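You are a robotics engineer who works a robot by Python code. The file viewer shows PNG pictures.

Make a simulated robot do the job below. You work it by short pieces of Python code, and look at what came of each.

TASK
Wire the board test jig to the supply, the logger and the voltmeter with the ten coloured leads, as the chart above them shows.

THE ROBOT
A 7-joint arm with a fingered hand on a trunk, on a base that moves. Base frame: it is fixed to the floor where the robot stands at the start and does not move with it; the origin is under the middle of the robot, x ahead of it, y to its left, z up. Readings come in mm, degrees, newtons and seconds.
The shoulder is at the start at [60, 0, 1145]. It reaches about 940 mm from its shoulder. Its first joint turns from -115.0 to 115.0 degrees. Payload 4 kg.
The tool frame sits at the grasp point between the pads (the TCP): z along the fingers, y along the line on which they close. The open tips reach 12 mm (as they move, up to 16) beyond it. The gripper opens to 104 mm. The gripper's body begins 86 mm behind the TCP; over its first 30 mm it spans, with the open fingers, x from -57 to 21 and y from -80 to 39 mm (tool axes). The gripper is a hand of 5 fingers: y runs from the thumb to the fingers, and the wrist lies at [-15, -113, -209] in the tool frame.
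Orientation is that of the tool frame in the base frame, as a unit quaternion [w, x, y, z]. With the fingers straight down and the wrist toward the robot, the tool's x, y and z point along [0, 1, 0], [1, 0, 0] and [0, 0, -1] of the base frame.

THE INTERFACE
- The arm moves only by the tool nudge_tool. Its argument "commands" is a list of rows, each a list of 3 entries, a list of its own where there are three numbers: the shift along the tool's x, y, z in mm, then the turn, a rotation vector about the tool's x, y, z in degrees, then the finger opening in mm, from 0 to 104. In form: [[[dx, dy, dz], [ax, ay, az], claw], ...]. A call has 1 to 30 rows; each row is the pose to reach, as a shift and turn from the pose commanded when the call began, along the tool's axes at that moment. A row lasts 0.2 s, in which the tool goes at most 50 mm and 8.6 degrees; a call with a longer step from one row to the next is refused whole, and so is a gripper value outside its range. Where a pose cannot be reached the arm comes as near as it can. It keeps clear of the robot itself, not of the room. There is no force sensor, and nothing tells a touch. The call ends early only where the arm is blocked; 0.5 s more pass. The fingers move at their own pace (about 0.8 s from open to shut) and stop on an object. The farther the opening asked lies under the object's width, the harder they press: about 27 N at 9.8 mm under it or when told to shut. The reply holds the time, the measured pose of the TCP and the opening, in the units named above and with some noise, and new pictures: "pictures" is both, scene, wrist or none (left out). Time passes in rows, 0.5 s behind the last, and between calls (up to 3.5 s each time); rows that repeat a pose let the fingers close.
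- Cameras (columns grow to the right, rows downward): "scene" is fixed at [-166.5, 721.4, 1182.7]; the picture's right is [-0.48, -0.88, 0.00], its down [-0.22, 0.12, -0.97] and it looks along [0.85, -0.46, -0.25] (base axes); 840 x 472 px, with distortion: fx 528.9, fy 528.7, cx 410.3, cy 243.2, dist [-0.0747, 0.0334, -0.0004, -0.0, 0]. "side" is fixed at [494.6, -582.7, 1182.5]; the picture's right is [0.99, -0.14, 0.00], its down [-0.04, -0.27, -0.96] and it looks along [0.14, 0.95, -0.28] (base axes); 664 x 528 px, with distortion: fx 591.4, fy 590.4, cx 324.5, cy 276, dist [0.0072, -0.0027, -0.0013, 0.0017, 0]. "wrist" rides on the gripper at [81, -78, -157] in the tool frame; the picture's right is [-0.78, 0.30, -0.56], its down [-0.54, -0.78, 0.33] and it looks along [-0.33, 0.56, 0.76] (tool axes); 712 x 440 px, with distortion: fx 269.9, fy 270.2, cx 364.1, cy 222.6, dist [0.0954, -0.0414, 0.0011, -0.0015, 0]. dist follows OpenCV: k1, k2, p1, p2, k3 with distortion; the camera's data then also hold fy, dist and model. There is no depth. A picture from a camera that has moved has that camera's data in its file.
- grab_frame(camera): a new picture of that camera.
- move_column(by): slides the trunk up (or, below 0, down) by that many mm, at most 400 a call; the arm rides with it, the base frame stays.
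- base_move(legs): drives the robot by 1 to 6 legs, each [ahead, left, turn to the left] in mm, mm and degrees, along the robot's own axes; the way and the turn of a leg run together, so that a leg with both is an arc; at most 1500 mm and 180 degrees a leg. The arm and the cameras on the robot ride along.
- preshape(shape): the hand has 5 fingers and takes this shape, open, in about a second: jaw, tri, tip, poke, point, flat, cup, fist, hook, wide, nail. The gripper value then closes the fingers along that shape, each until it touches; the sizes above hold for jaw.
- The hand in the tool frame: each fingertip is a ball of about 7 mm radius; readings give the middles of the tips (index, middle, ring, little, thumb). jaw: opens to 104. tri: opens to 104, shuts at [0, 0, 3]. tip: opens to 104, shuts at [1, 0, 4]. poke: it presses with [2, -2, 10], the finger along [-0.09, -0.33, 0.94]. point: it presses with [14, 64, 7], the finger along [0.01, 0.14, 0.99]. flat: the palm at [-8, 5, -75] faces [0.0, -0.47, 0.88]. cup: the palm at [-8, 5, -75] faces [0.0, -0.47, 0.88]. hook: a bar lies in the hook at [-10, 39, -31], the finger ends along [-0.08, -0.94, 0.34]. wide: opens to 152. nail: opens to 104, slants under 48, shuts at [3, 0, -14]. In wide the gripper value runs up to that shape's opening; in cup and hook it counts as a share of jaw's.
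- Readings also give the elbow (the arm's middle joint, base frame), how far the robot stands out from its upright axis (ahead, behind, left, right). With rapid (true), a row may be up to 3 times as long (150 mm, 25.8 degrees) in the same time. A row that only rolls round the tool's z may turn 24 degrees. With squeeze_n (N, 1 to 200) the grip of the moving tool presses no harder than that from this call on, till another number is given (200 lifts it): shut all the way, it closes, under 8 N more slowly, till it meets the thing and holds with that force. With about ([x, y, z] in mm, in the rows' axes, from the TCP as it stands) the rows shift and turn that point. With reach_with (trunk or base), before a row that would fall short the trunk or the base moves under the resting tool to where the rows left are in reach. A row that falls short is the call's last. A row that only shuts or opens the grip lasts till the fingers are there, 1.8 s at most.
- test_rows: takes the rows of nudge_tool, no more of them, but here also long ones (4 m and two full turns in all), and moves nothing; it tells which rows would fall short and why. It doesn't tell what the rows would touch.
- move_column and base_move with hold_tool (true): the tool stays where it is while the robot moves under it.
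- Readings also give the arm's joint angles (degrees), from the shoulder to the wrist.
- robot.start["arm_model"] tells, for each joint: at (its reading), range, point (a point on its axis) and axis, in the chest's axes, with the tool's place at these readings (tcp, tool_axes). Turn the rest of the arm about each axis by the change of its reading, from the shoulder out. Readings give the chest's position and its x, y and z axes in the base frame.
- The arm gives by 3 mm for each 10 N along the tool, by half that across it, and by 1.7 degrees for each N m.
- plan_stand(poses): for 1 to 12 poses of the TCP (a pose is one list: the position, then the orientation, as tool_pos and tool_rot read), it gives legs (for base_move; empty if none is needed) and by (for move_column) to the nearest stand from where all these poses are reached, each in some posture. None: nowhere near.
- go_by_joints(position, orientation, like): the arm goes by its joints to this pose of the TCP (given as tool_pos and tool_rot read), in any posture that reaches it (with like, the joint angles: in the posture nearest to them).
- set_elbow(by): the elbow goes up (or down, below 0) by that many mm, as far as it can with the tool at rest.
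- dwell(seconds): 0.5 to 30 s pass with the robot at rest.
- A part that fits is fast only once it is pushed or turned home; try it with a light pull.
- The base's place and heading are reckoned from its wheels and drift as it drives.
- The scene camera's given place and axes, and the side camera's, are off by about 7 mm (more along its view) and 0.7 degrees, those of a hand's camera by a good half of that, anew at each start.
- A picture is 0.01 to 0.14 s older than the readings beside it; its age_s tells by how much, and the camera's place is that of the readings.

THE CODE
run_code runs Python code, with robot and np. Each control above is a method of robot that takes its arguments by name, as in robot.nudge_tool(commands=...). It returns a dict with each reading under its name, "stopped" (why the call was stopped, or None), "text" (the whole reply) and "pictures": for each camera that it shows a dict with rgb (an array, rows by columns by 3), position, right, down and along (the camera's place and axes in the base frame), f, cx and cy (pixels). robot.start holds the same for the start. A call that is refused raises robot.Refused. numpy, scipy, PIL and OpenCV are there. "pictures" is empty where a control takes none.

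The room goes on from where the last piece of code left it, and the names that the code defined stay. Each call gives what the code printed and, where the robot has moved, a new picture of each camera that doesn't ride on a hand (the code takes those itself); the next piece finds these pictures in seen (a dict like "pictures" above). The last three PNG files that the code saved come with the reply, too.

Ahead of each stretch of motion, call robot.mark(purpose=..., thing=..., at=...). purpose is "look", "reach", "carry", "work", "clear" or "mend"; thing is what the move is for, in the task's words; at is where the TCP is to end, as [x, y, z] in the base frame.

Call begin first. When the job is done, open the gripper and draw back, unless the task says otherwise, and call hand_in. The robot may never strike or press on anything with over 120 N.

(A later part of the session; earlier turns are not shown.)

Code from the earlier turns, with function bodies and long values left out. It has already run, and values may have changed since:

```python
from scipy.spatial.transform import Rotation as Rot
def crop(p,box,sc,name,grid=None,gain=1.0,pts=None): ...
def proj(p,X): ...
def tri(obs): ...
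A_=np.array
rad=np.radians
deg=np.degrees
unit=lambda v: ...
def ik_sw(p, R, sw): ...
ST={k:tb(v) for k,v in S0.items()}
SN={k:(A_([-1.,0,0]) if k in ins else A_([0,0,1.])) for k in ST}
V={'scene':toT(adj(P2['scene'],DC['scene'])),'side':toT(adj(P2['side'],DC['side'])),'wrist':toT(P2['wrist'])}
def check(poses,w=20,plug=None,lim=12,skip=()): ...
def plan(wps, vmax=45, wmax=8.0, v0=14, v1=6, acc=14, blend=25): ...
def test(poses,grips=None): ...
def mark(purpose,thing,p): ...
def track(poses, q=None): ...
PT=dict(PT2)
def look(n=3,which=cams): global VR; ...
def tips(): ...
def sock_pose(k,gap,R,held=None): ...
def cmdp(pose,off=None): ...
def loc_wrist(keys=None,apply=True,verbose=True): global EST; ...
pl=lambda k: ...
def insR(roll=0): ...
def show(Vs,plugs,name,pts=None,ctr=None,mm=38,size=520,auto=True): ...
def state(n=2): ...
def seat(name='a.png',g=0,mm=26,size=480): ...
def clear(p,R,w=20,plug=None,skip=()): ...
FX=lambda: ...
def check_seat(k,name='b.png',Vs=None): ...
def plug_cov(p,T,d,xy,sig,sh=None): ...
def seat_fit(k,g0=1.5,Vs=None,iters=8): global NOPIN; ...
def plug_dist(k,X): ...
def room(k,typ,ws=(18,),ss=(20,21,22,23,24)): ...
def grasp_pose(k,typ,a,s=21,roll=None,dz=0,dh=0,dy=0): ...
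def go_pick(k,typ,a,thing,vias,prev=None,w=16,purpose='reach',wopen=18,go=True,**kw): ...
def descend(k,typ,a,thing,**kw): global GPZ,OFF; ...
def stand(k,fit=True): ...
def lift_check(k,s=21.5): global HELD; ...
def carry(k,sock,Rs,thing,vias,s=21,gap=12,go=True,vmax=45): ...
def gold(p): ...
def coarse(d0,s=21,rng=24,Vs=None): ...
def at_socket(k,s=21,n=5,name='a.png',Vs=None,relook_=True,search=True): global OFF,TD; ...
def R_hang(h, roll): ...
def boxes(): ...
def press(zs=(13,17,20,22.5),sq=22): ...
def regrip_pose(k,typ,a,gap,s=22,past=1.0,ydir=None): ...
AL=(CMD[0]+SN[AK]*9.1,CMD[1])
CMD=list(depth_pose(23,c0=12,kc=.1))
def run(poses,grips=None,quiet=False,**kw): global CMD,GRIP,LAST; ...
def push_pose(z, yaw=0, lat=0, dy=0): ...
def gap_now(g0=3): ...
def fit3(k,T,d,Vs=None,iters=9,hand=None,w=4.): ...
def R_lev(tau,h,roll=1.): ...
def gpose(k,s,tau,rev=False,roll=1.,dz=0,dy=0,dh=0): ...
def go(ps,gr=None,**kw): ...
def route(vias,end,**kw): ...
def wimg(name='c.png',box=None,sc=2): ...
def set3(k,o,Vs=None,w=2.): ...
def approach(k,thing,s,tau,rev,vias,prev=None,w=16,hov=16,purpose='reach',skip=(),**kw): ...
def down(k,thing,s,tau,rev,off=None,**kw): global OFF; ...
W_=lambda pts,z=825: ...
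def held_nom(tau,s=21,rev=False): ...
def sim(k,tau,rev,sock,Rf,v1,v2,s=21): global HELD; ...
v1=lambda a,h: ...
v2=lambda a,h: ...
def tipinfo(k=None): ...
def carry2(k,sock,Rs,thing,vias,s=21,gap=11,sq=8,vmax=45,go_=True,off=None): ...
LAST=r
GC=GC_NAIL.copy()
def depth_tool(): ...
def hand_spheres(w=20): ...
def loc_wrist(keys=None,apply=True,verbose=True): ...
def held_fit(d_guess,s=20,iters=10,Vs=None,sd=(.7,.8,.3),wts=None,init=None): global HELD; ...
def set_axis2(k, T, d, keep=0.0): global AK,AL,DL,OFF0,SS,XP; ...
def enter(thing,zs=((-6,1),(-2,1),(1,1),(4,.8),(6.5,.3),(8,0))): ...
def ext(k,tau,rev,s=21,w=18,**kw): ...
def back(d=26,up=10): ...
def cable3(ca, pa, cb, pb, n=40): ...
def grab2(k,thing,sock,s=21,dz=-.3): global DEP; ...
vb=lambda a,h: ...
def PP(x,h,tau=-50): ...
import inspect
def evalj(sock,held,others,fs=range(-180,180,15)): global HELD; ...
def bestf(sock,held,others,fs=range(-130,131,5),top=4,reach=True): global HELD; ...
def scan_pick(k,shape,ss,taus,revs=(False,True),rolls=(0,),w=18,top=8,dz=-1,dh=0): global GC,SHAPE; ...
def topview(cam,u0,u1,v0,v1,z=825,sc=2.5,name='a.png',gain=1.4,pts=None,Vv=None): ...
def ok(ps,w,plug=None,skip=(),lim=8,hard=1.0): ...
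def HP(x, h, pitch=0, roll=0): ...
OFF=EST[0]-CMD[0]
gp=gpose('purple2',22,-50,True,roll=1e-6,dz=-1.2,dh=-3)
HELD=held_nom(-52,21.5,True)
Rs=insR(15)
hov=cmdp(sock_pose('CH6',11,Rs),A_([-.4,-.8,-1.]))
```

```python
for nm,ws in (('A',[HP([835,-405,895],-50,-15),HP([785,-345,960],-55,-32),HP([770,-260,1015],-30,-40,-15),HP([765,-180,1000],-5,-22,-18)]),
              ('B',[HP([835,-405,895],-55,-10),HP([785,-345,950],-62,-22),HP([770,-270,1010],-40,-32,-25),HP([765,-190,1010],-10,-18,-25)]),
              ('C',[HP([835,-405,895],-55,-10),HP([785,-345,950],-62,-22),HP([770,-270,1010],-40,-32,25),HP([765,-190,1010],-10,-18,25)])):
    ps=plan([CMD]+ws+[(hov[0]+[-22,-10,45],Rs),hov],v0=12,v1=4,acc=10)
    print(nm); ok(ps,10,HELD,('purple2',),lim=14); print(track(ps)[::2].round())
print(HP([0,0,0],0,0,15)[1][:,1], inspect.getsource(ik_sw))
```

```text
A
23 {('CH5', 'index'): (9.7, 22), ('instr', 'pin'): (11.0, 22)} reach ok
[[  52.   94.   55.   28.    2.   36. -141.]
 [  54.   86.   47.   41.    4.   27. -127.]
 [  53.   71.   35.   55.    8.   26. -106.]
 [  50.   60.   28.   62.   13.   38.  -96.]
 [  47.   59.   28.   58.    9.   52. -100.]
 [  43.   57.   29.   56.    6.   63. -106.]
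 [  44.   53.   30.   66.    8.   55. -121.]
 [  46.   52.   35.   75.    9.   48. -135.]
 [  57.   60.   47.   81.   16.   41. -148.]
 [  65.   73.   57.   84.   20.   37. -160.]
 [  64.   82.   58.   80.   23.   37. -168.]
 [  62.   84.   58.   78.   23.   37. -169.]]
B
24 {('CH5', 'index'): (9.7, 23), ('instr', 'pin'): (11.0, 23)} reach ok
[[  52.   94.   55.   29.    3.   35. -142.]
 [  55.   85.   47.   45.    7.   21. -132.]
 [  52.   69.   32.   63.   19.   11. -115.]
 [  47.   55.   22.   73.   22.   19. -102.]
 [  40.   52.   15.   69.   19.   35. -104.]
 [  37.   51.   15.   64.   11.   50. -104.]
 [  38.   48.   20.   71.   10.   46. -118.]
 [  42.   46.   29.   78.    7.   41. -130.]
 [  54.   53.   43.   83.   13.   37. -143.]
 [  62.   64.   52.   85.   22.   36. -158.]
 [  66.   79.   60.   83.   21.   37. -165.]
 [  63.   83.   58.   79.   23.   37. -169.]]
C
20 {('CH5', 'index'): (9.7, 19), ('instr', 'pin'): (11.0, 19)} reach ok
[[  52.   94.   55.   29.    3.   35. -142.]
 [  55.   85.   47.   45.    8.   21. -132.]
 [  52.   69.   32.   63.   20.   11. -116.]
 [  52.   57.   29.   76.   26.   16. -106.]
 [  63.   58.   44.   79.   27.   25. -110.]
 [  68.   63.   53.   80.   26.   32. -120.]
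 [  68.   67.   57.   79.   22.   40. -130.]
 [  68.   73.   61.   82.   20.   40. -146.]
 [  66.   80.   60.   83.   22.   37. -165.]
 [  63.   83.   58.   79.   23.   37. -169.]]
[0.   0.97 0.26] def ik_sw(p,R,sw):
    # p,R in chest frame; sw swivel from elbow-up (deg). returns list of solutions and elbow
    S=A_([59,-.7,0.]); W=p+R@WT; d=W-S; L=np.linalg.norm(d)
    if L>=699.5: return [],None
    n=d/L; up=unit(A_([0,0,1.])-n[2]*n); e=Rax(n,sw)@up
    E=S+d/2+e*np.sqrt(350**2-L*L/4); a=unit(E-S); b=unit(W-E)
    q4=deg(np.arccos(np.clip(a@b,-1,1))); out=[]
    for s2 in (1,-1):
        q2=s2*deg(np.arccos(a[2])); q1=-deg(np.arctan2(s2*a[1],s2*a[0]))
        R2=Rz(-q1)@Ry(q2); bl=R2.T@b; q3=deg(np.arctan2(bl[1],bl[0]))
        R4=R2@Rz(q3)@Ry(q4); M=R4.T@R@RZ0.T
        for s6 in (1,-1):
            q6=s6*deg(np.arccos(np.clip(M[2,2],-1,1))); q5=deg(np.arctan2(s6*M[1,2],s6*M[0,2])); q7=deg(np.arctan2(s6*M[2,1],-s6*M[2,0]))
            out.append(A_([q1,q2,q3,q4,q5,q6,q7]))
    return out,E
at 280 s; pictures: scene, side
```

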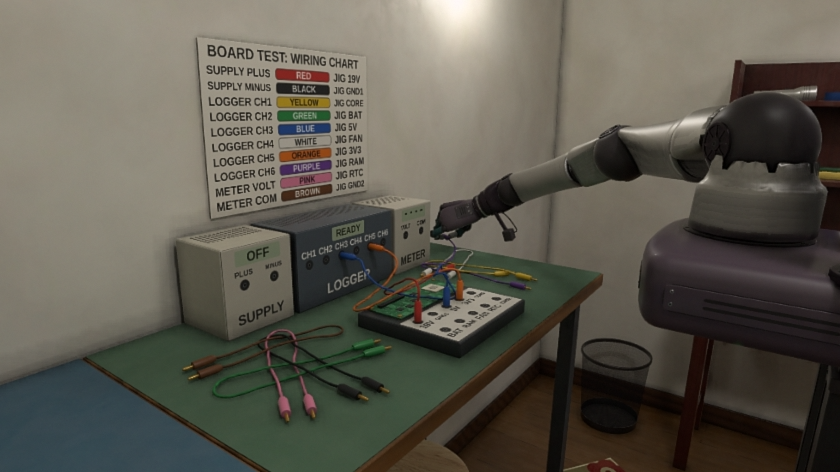

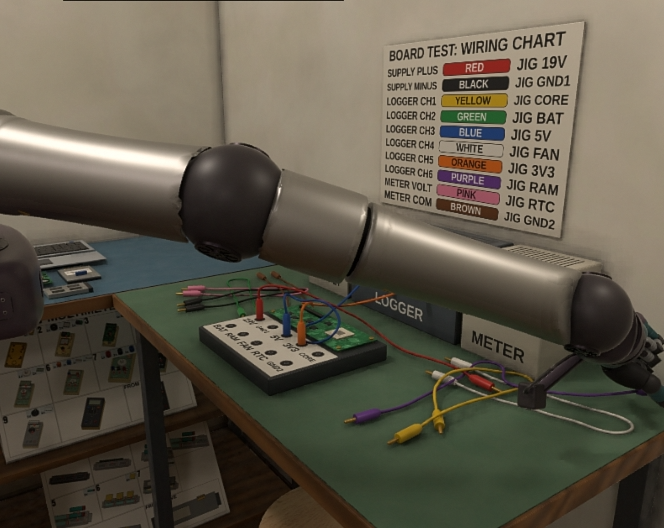

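```python
Rs=insR(13); hov=cmdp(sock_pose('CH6',12,Rs),A_([-.4,-.8,-1.]))
ps=plan([CMD,HP([835,-412,905],-35),HP([775,-340,995],-25),HP([765,-235,1025],-8,0,8),(hov[0]+[-22,-10,50],Rs),hov],v0=12,v1=4,acc=10)
if ok(ps,10,HELD,('purple2',),lim=14):
    PT.pop('purple2'); mark('carry','purple lead',sock_pose('CH6',-15,Rs)[0]); go(ps,0,squeeze_n=10)
    at_socket('CH6',s=21.5); print('depth %.1f'%depth_tool()); wimg('b.png'); print([l for l in LAST['text'].split('\n') if 'allow' in l or 'elbow' in l])
```

```text
15 {('CH5', 'index'): (9.6, 14), ('instr', 'pin'): (12.0, 14)} reach ok
at [ 801.6  -119.15  898.8 ] err [ 0.49  1.38 -0.23] grip 6.5 q [  66.   90.   67.   79.    3.   34. -157.]
loc ['PLUS', 'MINUS', 'CH1'] -> [-0.56  0.21  0.04  0.09 -0.    0.12] max res px 0.2
est-cmd [-0.08  1.29 -0.78]
dir [ 0.9  -0.06 -0.43] pitch 73.4 yaw -9.2 step 0.28 [0.85 0.45 0.3  0.72 0.39] s [27.68 25.58] past axis [ 5.25 -7.44] y [17.53 -4.57]
tip-socket [-10.99  -1.08 -19.78] angle 25.7
depth 1.0
['elbow: [439.3, -145.3, 1143.9]', "joints allow a turn about the tool's z of: [40.0, -320.0]"]
at 284 s; pictures: scene, side, a.png, b.png
```

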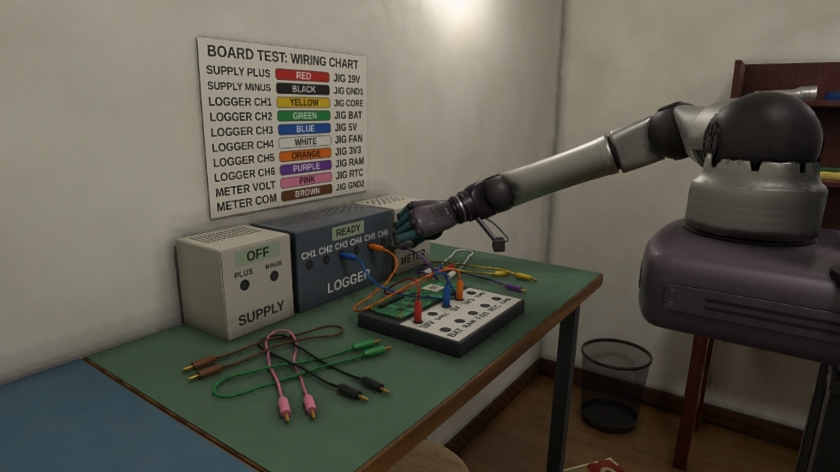

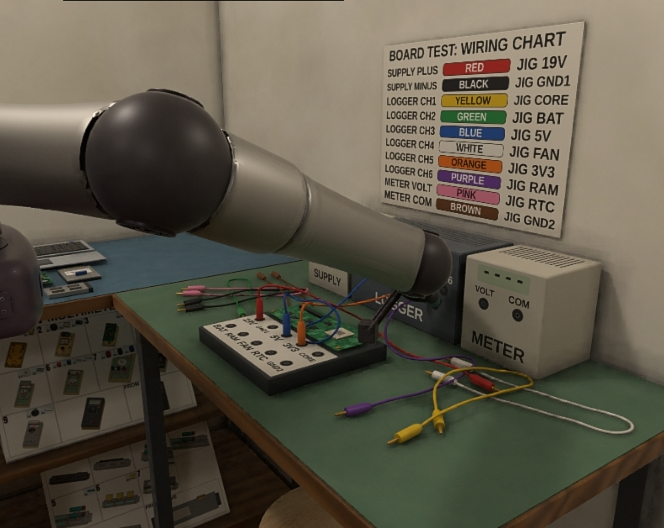

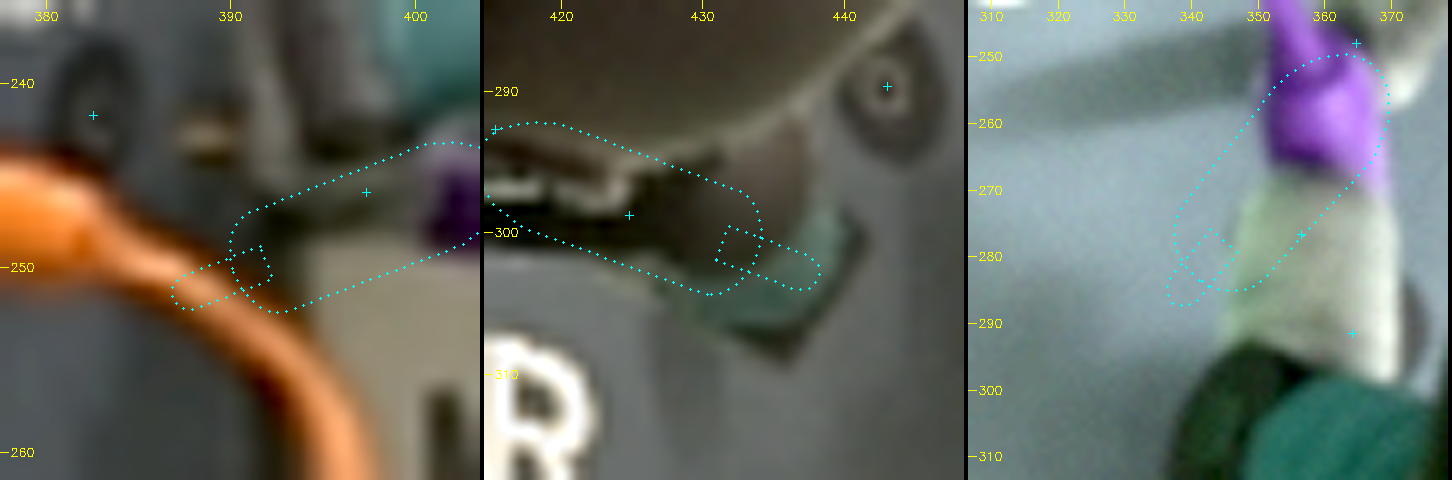

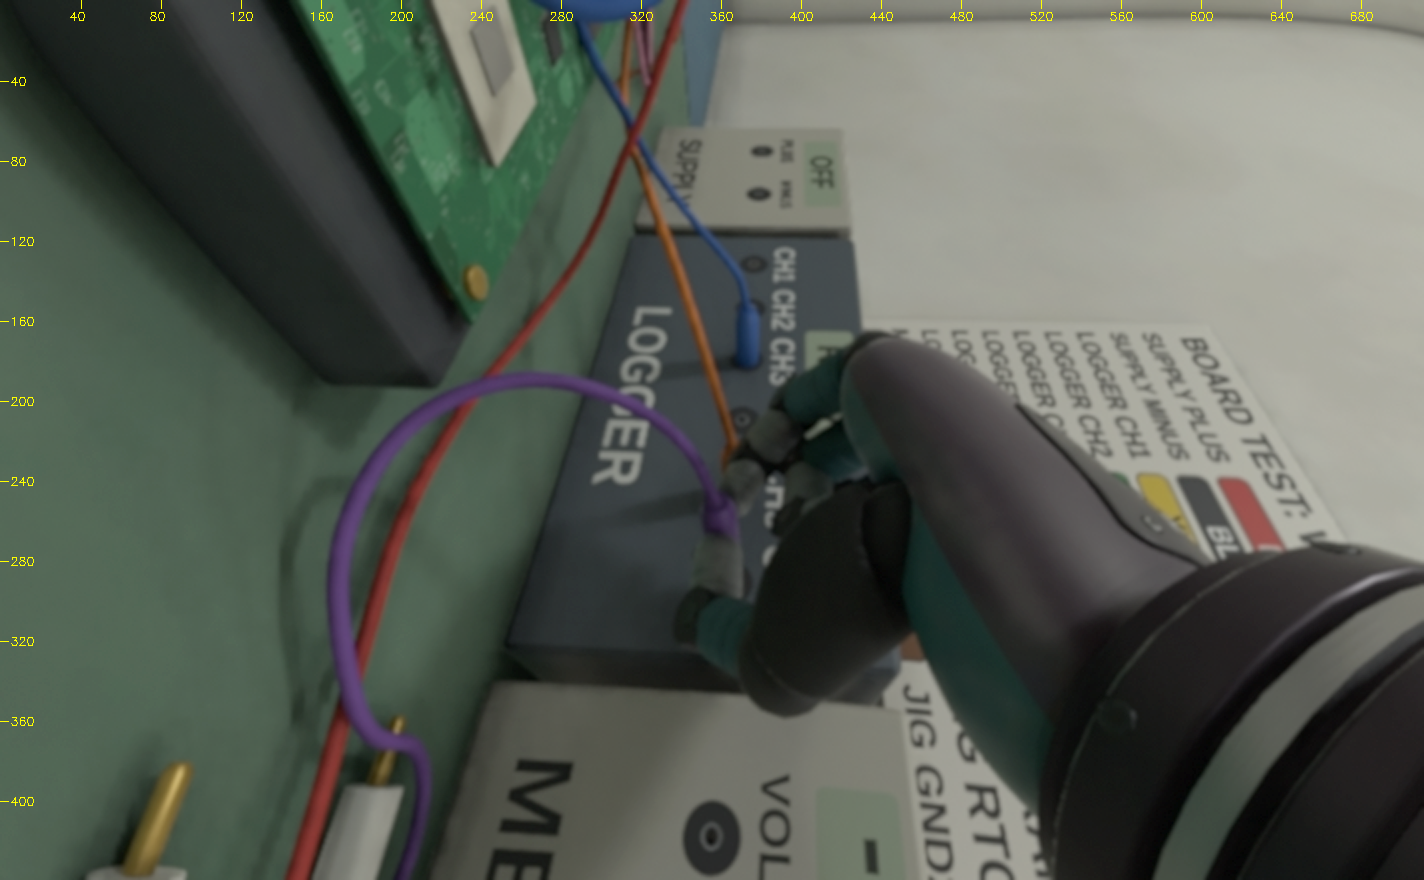

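```python
HELD=held_nom(-52,21.5,True); DEP=1.5
look(10); loc_wrist(); p,R=EST; T0,d0=p+R@HELD[0],R@HELD[1]
show(V,[(T0,d0)],'b.png',np.vstack([tips(),ST['CH6']]),mm=34,ctr=T0-d0*22,size=480)
at_socket('CH6',s=21.5,relook_=False,search=False,Vs=('scene','wrist')); print(depth_tool()); T,d=TD
show(V,[(T,d)],'a.png',np.vstack([tips(),ST['CH6']]),mm=34,ctr=T0-d0*22,size=480)
crop(np.clip(V['scene']['rgb'],0,255).astype('uint8'),(375,228,420,258),26,'c.png',grid=5,gain=1.8)
```

```text
loc ['PLUS', 'MINUS', 'CH1'] -> [-0.56  0.21  0.04  0.09 -0.    0.12] max res px 0.2
dir [ 0.97  0.22 -0.12] pitch 60.0 yaw 10.5 step 0.93 [1.84 0.58 0.42 2.46 0.89] s [19.81 24.99] past axis [-3.78  2.01] y [  3.53 -18.57]
tip-socket [-12.15  10.12  -6.3 ] angle 14.5
2.0260538793116734
at 284 s; pictures: b.png, a.png, c.png
```

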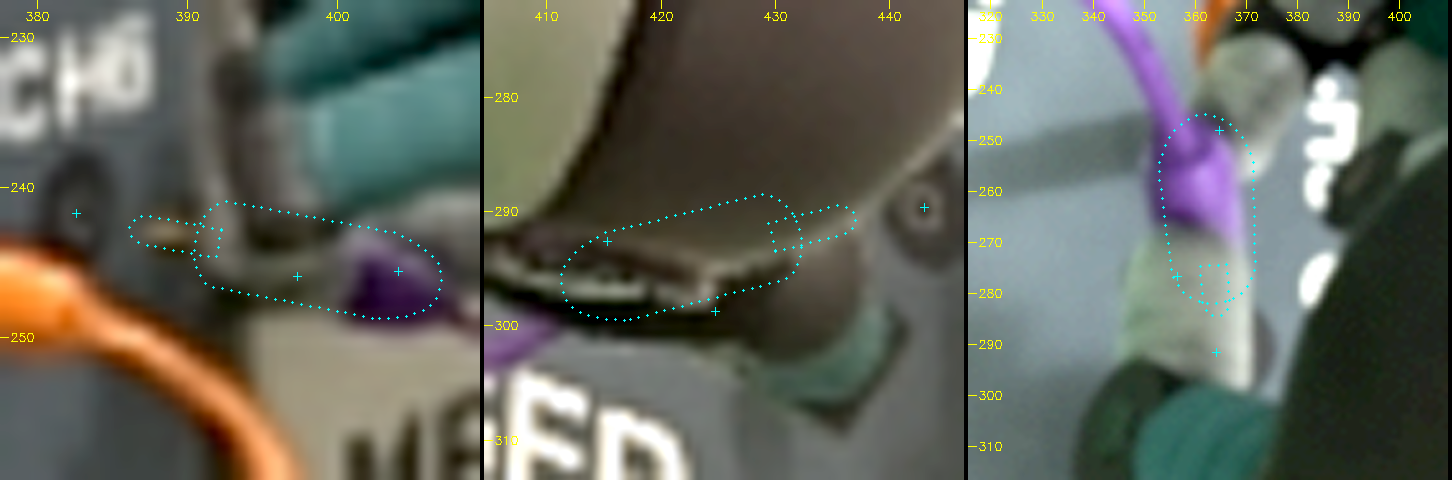

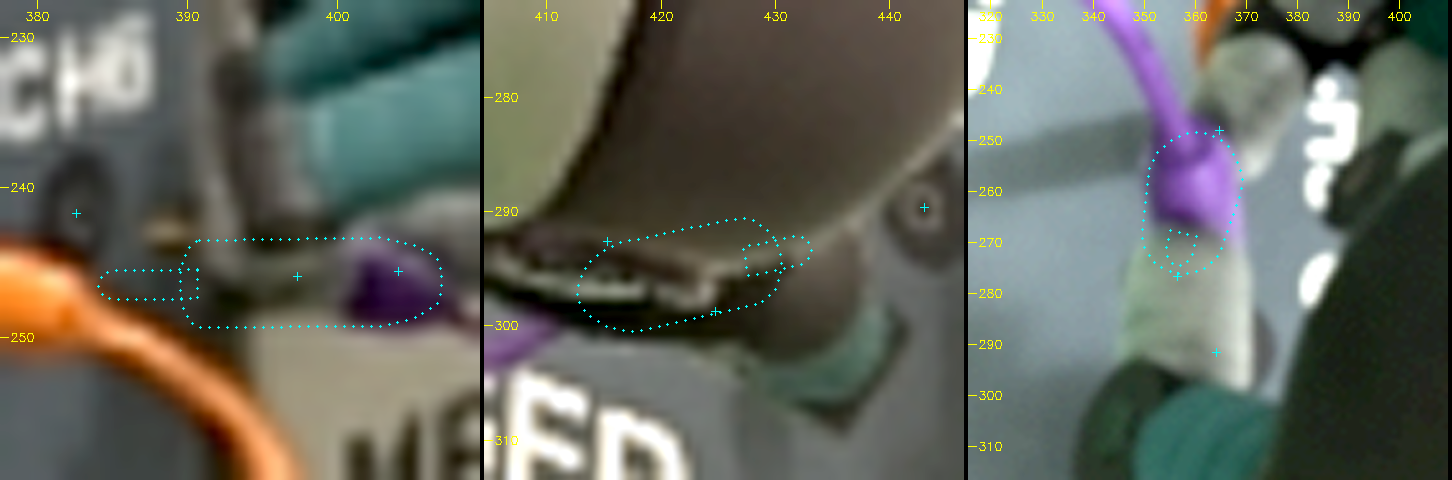

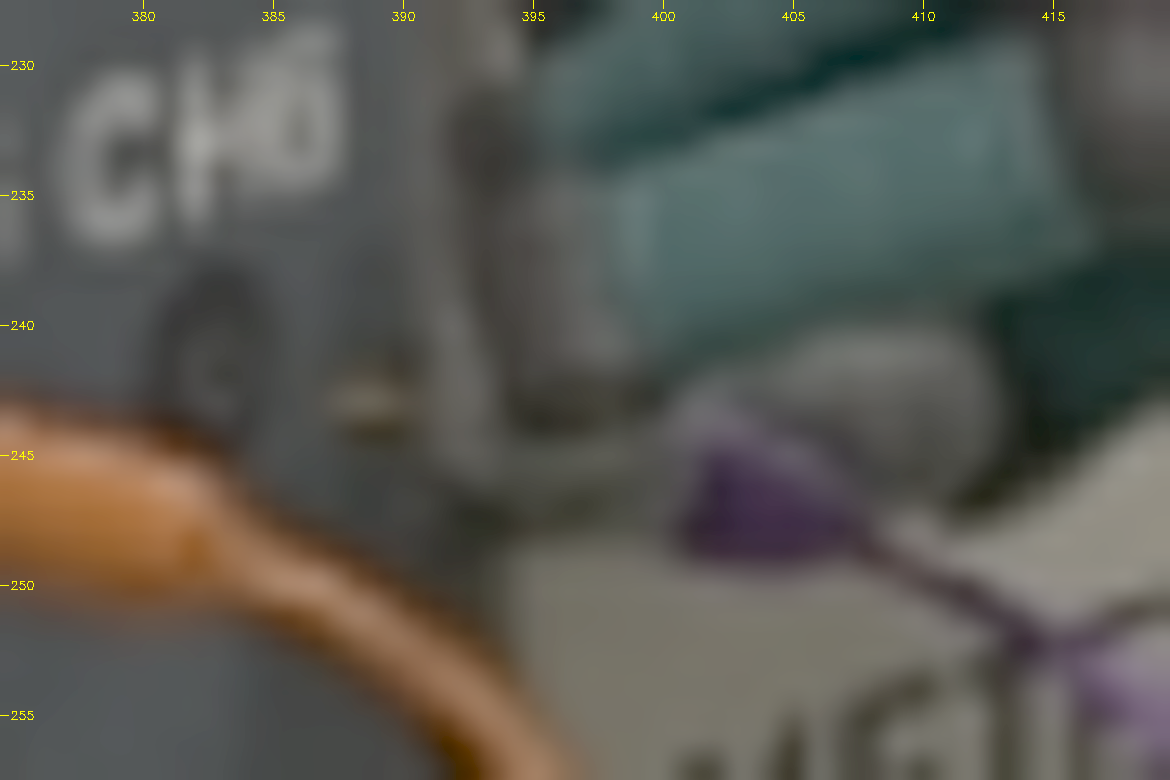

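```python
from scipy.optimize import least_squares
def pt_fit(obs,s=21.5,sdy=.8,sdyaw=3,sdp=8,sdd=1.5,dep=1.0,sds=3,d0=None):
    # obs: (cam, distance behind the tip, pixel, sd px)
    global HELD,TD,OFF
    p,R=EST; d0=R@HELD[1] if d0 is None else d0; y=R[:,1]; d0=unit(d0-(d0@y)*y); zt=unit(R[:,2]-(R[:,2]@d0)*d0); ft=tips()
    m=p+R@GC; m=m+y*((ft.mean(0)-m)@y+.35)
    def mk(x):
        d=unit(d0+zt*np.tan(rad(x[3]))+y*np.tan(rad(x[4]))); return m+zt*x[0]+y*x[1]+d*(15+x[2]),d
    def rs(x):
        T,d=mk(x); return np.r_[np.concatenate([(proj(V[c],T-d*L)[0]-uv)/sd for c,L,uv,sd in obs]),(x[0]-dep)/sdd,x[1]/sdy,(x[2]-s)/sds,x[3]/sdp,x[4]/sdyaw]
    r=least_squares(rs,[dep,0,s,0,0]); T,d=mk(r.x); C=np.linalg.inv(r.jac.T@r.jac)
    print('x',r.x,'sd',np.sqrt(np.diag(C)),'res',r.fun[:2*len(obs)]); HELD=((T-p)@R,d@R); TD=(T,d); OFF=EST[0]-CMD[0]; return T,d
HELD=held_nom(-52,21.5,True)
wimg('c.png',(335,230,385,290),14)
T,d=pt_fit([('scene',0,(387.2,242.9),.4),('scene',50,(407.2,247.6),.6),('wrist',50,(357.7,251.5),.7)])
print(T-ST['CH6'],d); show(V,[(T,d)],'a.png',np.vstack([tips(),ST['CH6']]),mm=34,ctr=T-d*22,size=480)
```

```text
x [ 1.33 -0.89 20.09 -1.87  1.73] sd [0.4  0.44 0.87 1.07 1.97] res [-0.28 -0.05 -0.49 -0.33  0.08 -0.46]
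[-13.11   1.46  -0.12] [1.   0.03 0.04]
at 284 s; pictures: c.png, a.png
```

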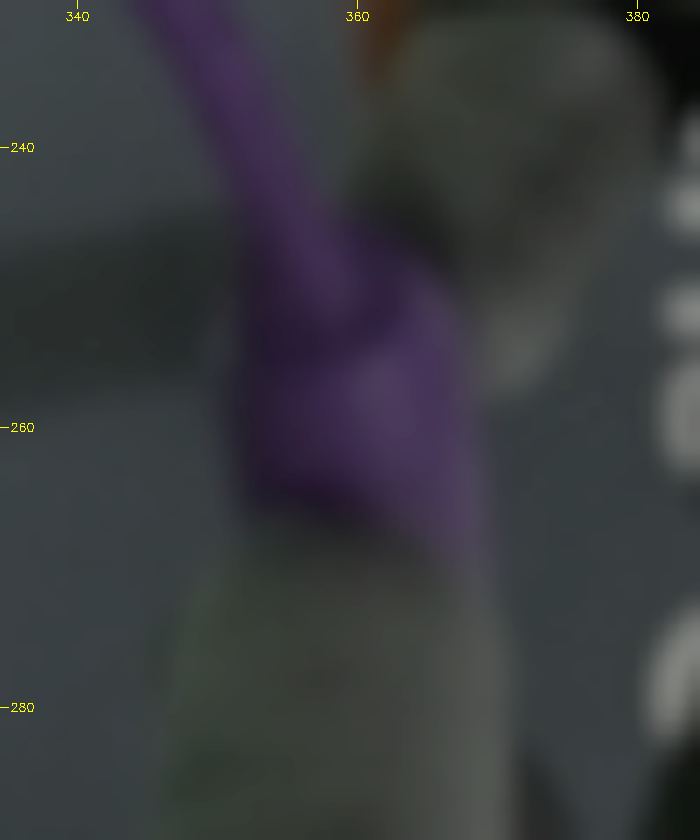

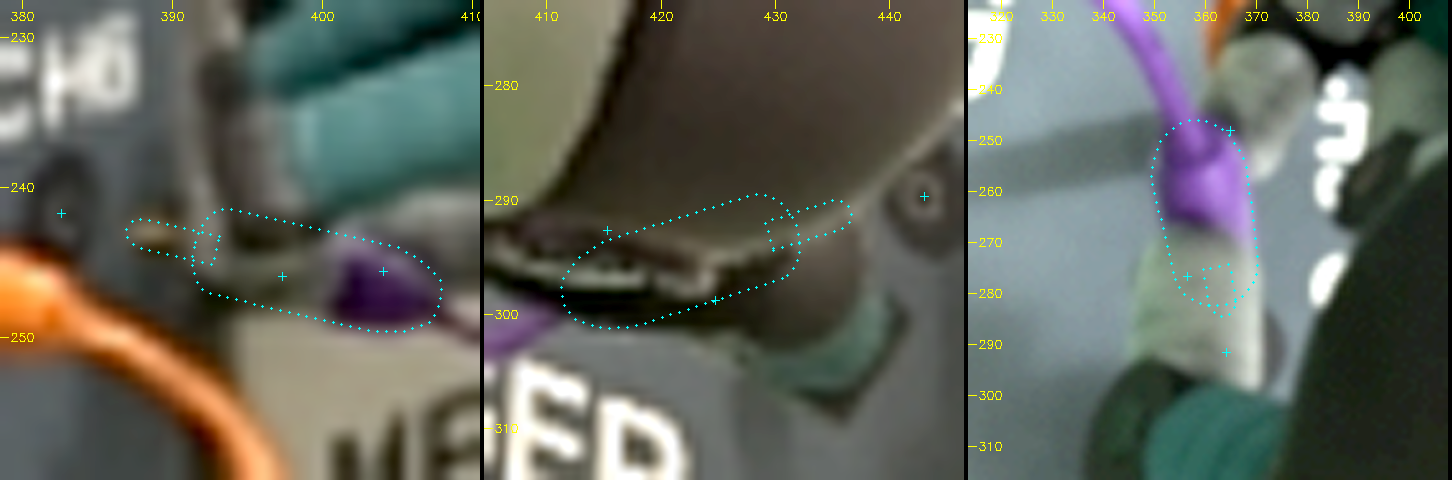

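```python
set_axis2('CH6',*TD,keep=5); print(check([push_pose(18,3)],10,lim=12)); print(AL[0]-CMD[0], deg(Rot.from_matrix(AL[1]@CMD[1].T).as_rotvec()))
```

```text
s 20.0 turn [ 0.01  0.44 -1.87] DL [-0.    0.26 -1.11] {('CH5', 'index'): (5.5, 0), ('instr', 'lit'): (6.0, 0), ('instr', 'ring'): (7.6, 0)}
{('instr', 'lit'): (3.9, 0), ('CH5', 'index'): (5.6, 0), ('instr', 'ring'): (6.0, 0), ('instr', 'thumb'): (10.7, 0), ('instr', 'index'): (10.7, 0)}
[13.09 -1.01  1.39] [ 0.01  0.44 -1.87]
at 284 s; pictures: none, as the robot has not moved
```

```python
enter('purple lead'); wimg('c.png',(335,230,385,290),10)
```

```text
give 1.2 (lat -0.6, y -1.2) tips over panel [28.54 29.06] past axis [-1.53 -1.37] y [  8.25 -12.56]
at 286 s; pictures: scene, side, a.png, c.png
```

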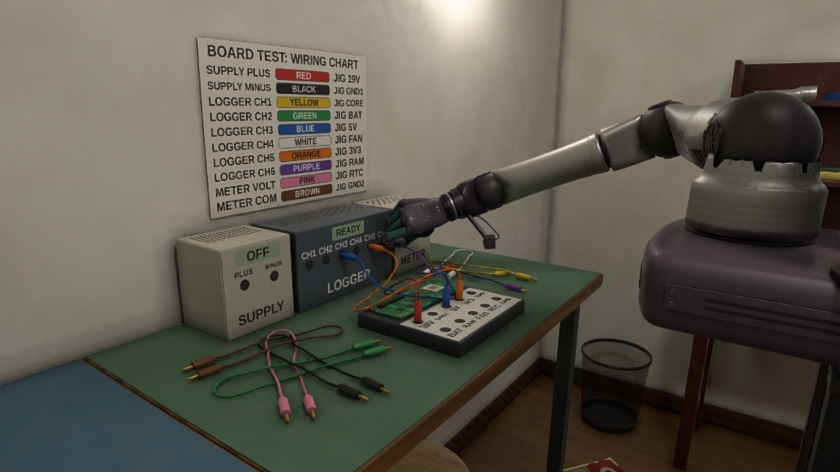

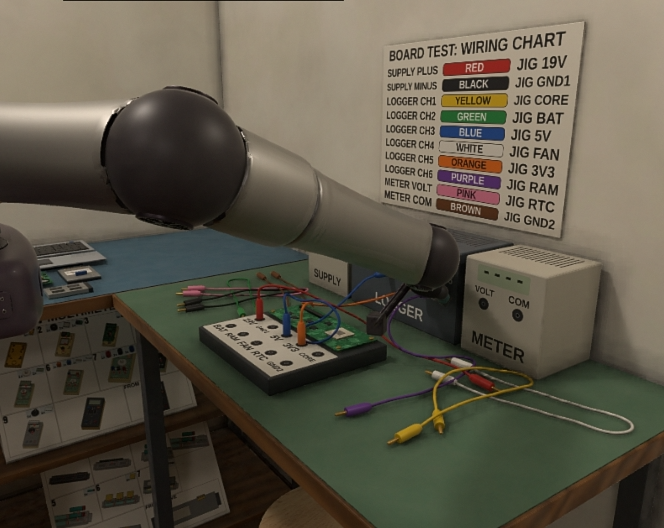

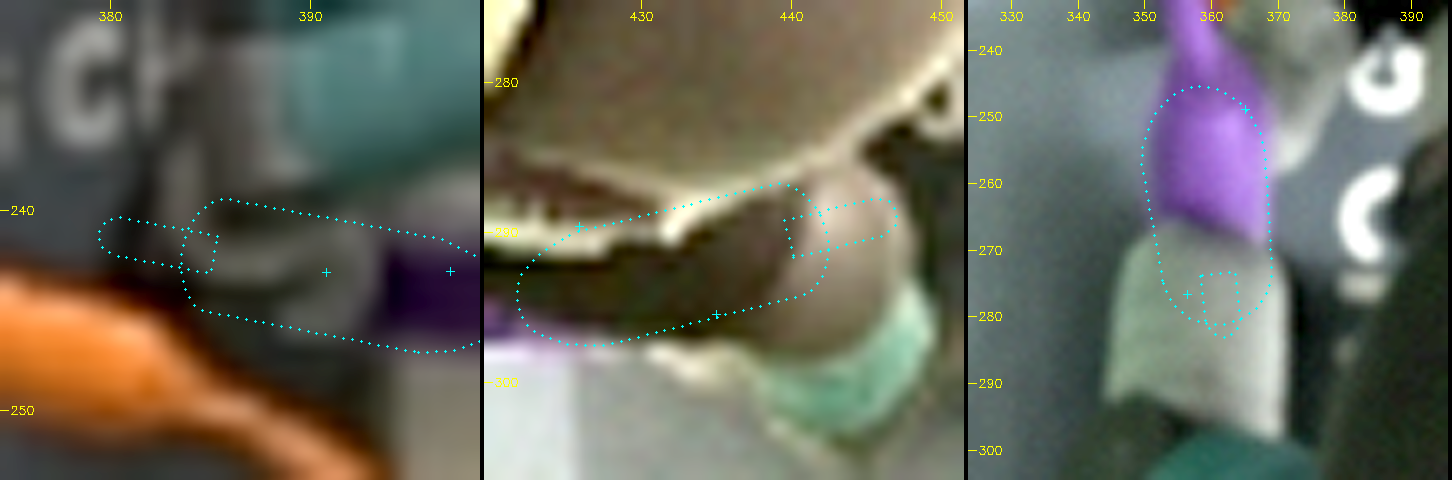

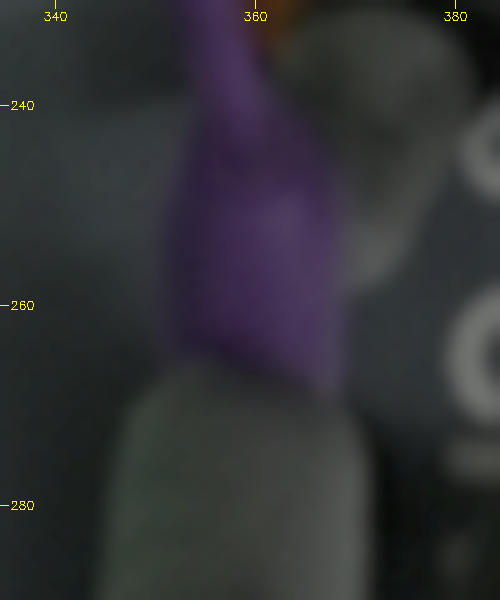

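```python
look(10); loc_wrist(); print(LAST['fingertips'],LAST['grip_width']); 
crop(np.clip(V['scene']['rgb'],0,255).astype('uint8'),(372,228,417,258),26,'c.png',grid=5,gain=1.8,pts=proj(V['scene'],A_([ST['CH6']+SN['CH6']*x for x in (0,35,42,50)])))
crop(np.clip(V['wrist']['rgb'],0,255).astype('uint8'),(325,215,400,300),11,'b.png',grid=5,gain=1.9,pts=proj(V['wrist'],A_([ST['CH6']+SN['CH6']*x for x in (0,35,42,50)])))
crop(np.clip(V['side']['rgb'],0,255).astype('uint8'),(400,275,460,315),18,'a.png',grid=5,gain=1.8,pts=proj(V['side'],A_([ST['CH6']+SN['CH6']*x for x in (0,35,42,50)])))
```

```text
loc ['PLUS', 'MINUS', 'CH1'] -> [-0.33  0.11 -1.   -0.03  0.01  0.05] max res px 0.3
[[3.9, 8.5, -14.4], [-9.3, -1.7, -57.7], [-24.4, -4.8, -64.9], [-36.8, -6.0, -70.1], [3.2, -12.3, -14.7]] 6.8
at 286 s; pictures: c.png, b.png, a.png
```

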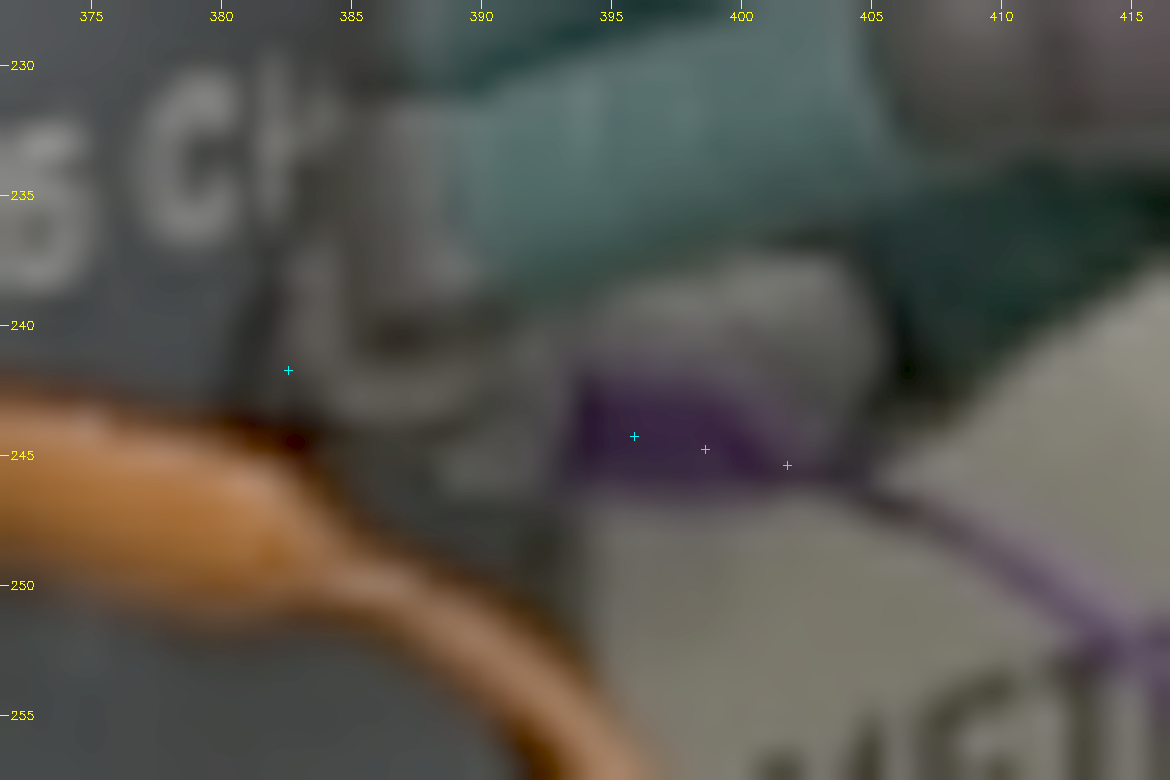

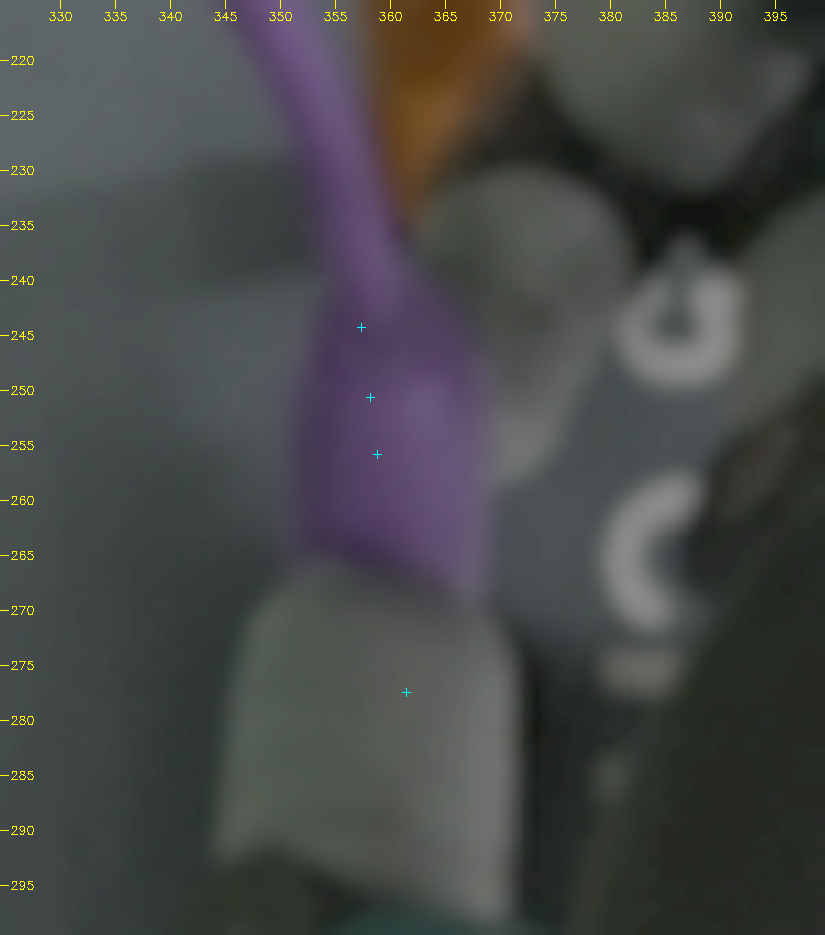

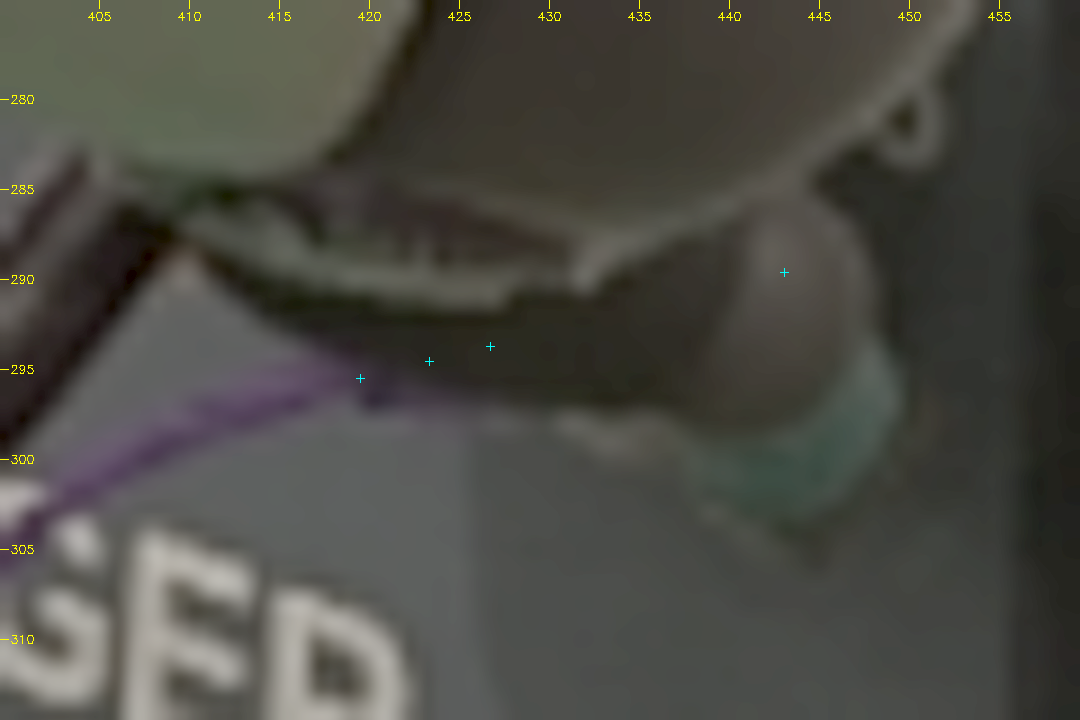

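```python
X,e=tri([(V['scene'],(402,244.7)),(V['wrist'],(359.2,242.8)),(V['side'],(419.6,295))]); print(X-ST['CH6'],e)
X2,e=tri([(V['wrist'],(359.2,242.8)),(V['side'],(419.6,295))]); print(X2-ST['CH6'],e)
ft=tips(); print(ft-ST['CH6'], EST[0]-CMD[0], CMD[0]-AL[0], EST[1][:,1])
def pt_fit(obs,s=21.5,sdy=.5,sdyaw=3,sdp=8,sdd=1.0,dep=1.3,sds=3,d0=None,extra=None):
    # obs: (cam, distance behind the tip, pixel, sd px)
    global HELD,TD,OFF
    p,R=EST; d0=R@HELD[1] if d0 is None else d0; y=R[:,1]; d0=unit(d0-(d0@y)*y); zt=unit(R[:,2]-(R[:,2]@d0)*d0); ft=tips()
    m=p+R@GC; m=m+y*((ft.mean(0)-m)@y-.3)
    def mk(x):
        d=unit(d0+zt*np.tan(rad(x[3]))+y*np.tan(rad(x[4]))); return m+zt*x[0]+y*x[1]+d*(15+x[2]),d
    def rs(x):
        T,d=mk(x); return np.r_[np.concatenate([(proj(V[c],T-d*L)[0]-uv)/sd for c,L,uv,sd in obs]),(x[0]-dep)/sdd,x[1]/sdy,(x[2]-s)/sds,x[3]/sdp,x[4]/sdyaw,[] if extra is None else extra(T,d)]
    r=least_squares(rs,[dep,0,s,0,0]); T,d=mk(r.x); C=np.linalg.inv(r.jac.T@r.jac)
    J=A_([(mk(r.x+e*1e-3)[0]-T)/1e-3 for e in np.eye(5)]).T
    print('x',r.x,'sd',np.sqrt(np.diag(C)),'res',r.fun[:2*len(obs)],'tip sd',np.sqrt(np.diag(J@C@J.T))); HELD=((T-p)@R,d@R); TD=(T,d); OFF=EST[0]-CMD[0]; return T,d
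H_=HELD
T,d=pt_fit([('scene',50,(402,244.7),.6),('wrist',50,(359.2,242.8),.7),('side',50,(419.6,295),.6)],s=14,sdyaw=8,extra=lambda T,d:[(T[0]-ST['CH6'][0])/1.])
print(T-ST['CH6'],d); show(V,[(T,d)],'a.png',np.vstack([tips(),ST['CH6']]),mm=34,ctr=T-d*28,size=480)
```

```text
[-50.5    0.08   1.2 ] [array([-0. ,  0.2]), array([0.1, 1. ]), array([-0.3, -0.2])]
[-48.81   1.44   0.58] [array([-0.5,  0.4]), array([-0.2, -0.2])]
[[-28.55   8.72   3.18]
 [-29.06 -11.71  -0.79]] [-1.29  0.   -0.39] [8. 0. 0.] [0.03 0.97 0.23]
x [ 1.21  0.07 13.06  2.08 -4.16] sd [0.95 0.49 0.68 2.67 2.05] res [-0.58  0.49 -0.06  0.61 -0.74 -0.34] tip sd [0.63 1.47 2.16]
[-0.43 -4.46 -0.32] [ 0.99 -0.1  -0.03]
at 286 s; pictures: a.png
```

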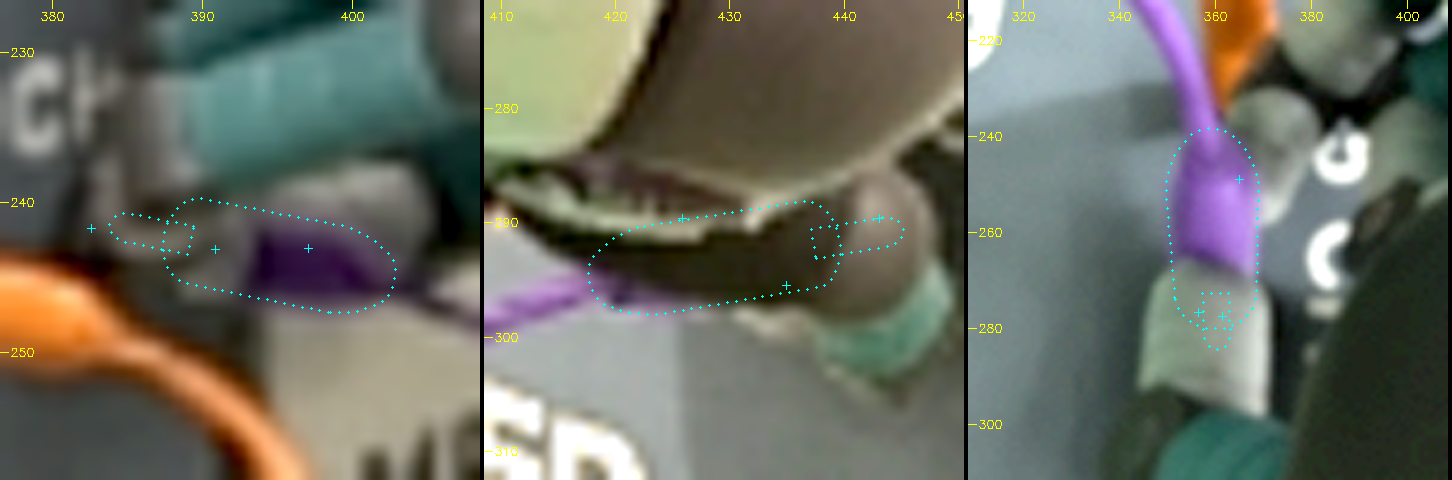

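```python
mark('mend','purple lead',CMD[0]+[-4,3,0]); run([(CMD[0]+[-3,0.5,0],CMD[1]),(CMD[0]+[-4.5,3,0],CMD[1])],0)
look(10); loc_wrist(); print(LAST['fingertips'],LAST['grip_width'],EST[0]-CMD[0]); p,R=EST; T0,d0=p+R@HELD[0],R@HELD[1]; P_=A_([T0-d0*x for x in (0,15,50)])
crop(np.clip(V['scene']['rgb'],0,255).astype('uint8'),(372,228,417,258),26,'c.png',grid=5,gain=1.8,pts=proj(V['scene'],P_))
crop(np.clip(V['wrist']['rgb'],0,255).astype('uint8'),(325,215,400,300),11,'b.png',grid=5,gain=1.9,pts=proj(V['wrist'],P_))
crop(np.clip(V['side']['rgb'],0,255).astype('uint8'),(400,275,460,315),18,'a.png',grid=5,gain=1.8,pts=proj(V['side'],P_)); print(T0-ST['CH6'])
```

```text
at [ 818.42 -119.78  899.5 ] err [ 0.72 -1.24 -0.93] grip 6.3 q [  64.   89.   67.   77.    4.   32. -155.]
loc ['PLUS', 'MINUS', 'CH1', 'CH4'] -> [-0.49  0.25 -0.08  0.04 -0.    0.08] max res px 0.1
[[3.9, 8.5, -14.4], [-8.7, -2.1, -55.6], [-25.1, -4.5, -63.6], [-37.4, -5.8, -68.8], [3.2, -12.3, -14.7]] 6.3 [-0.12 -0.47 -1.18]
[-3.76 -1.92 -1.09]
at 287 s; pictures: scene, side, c.png, b.png, a.png
```

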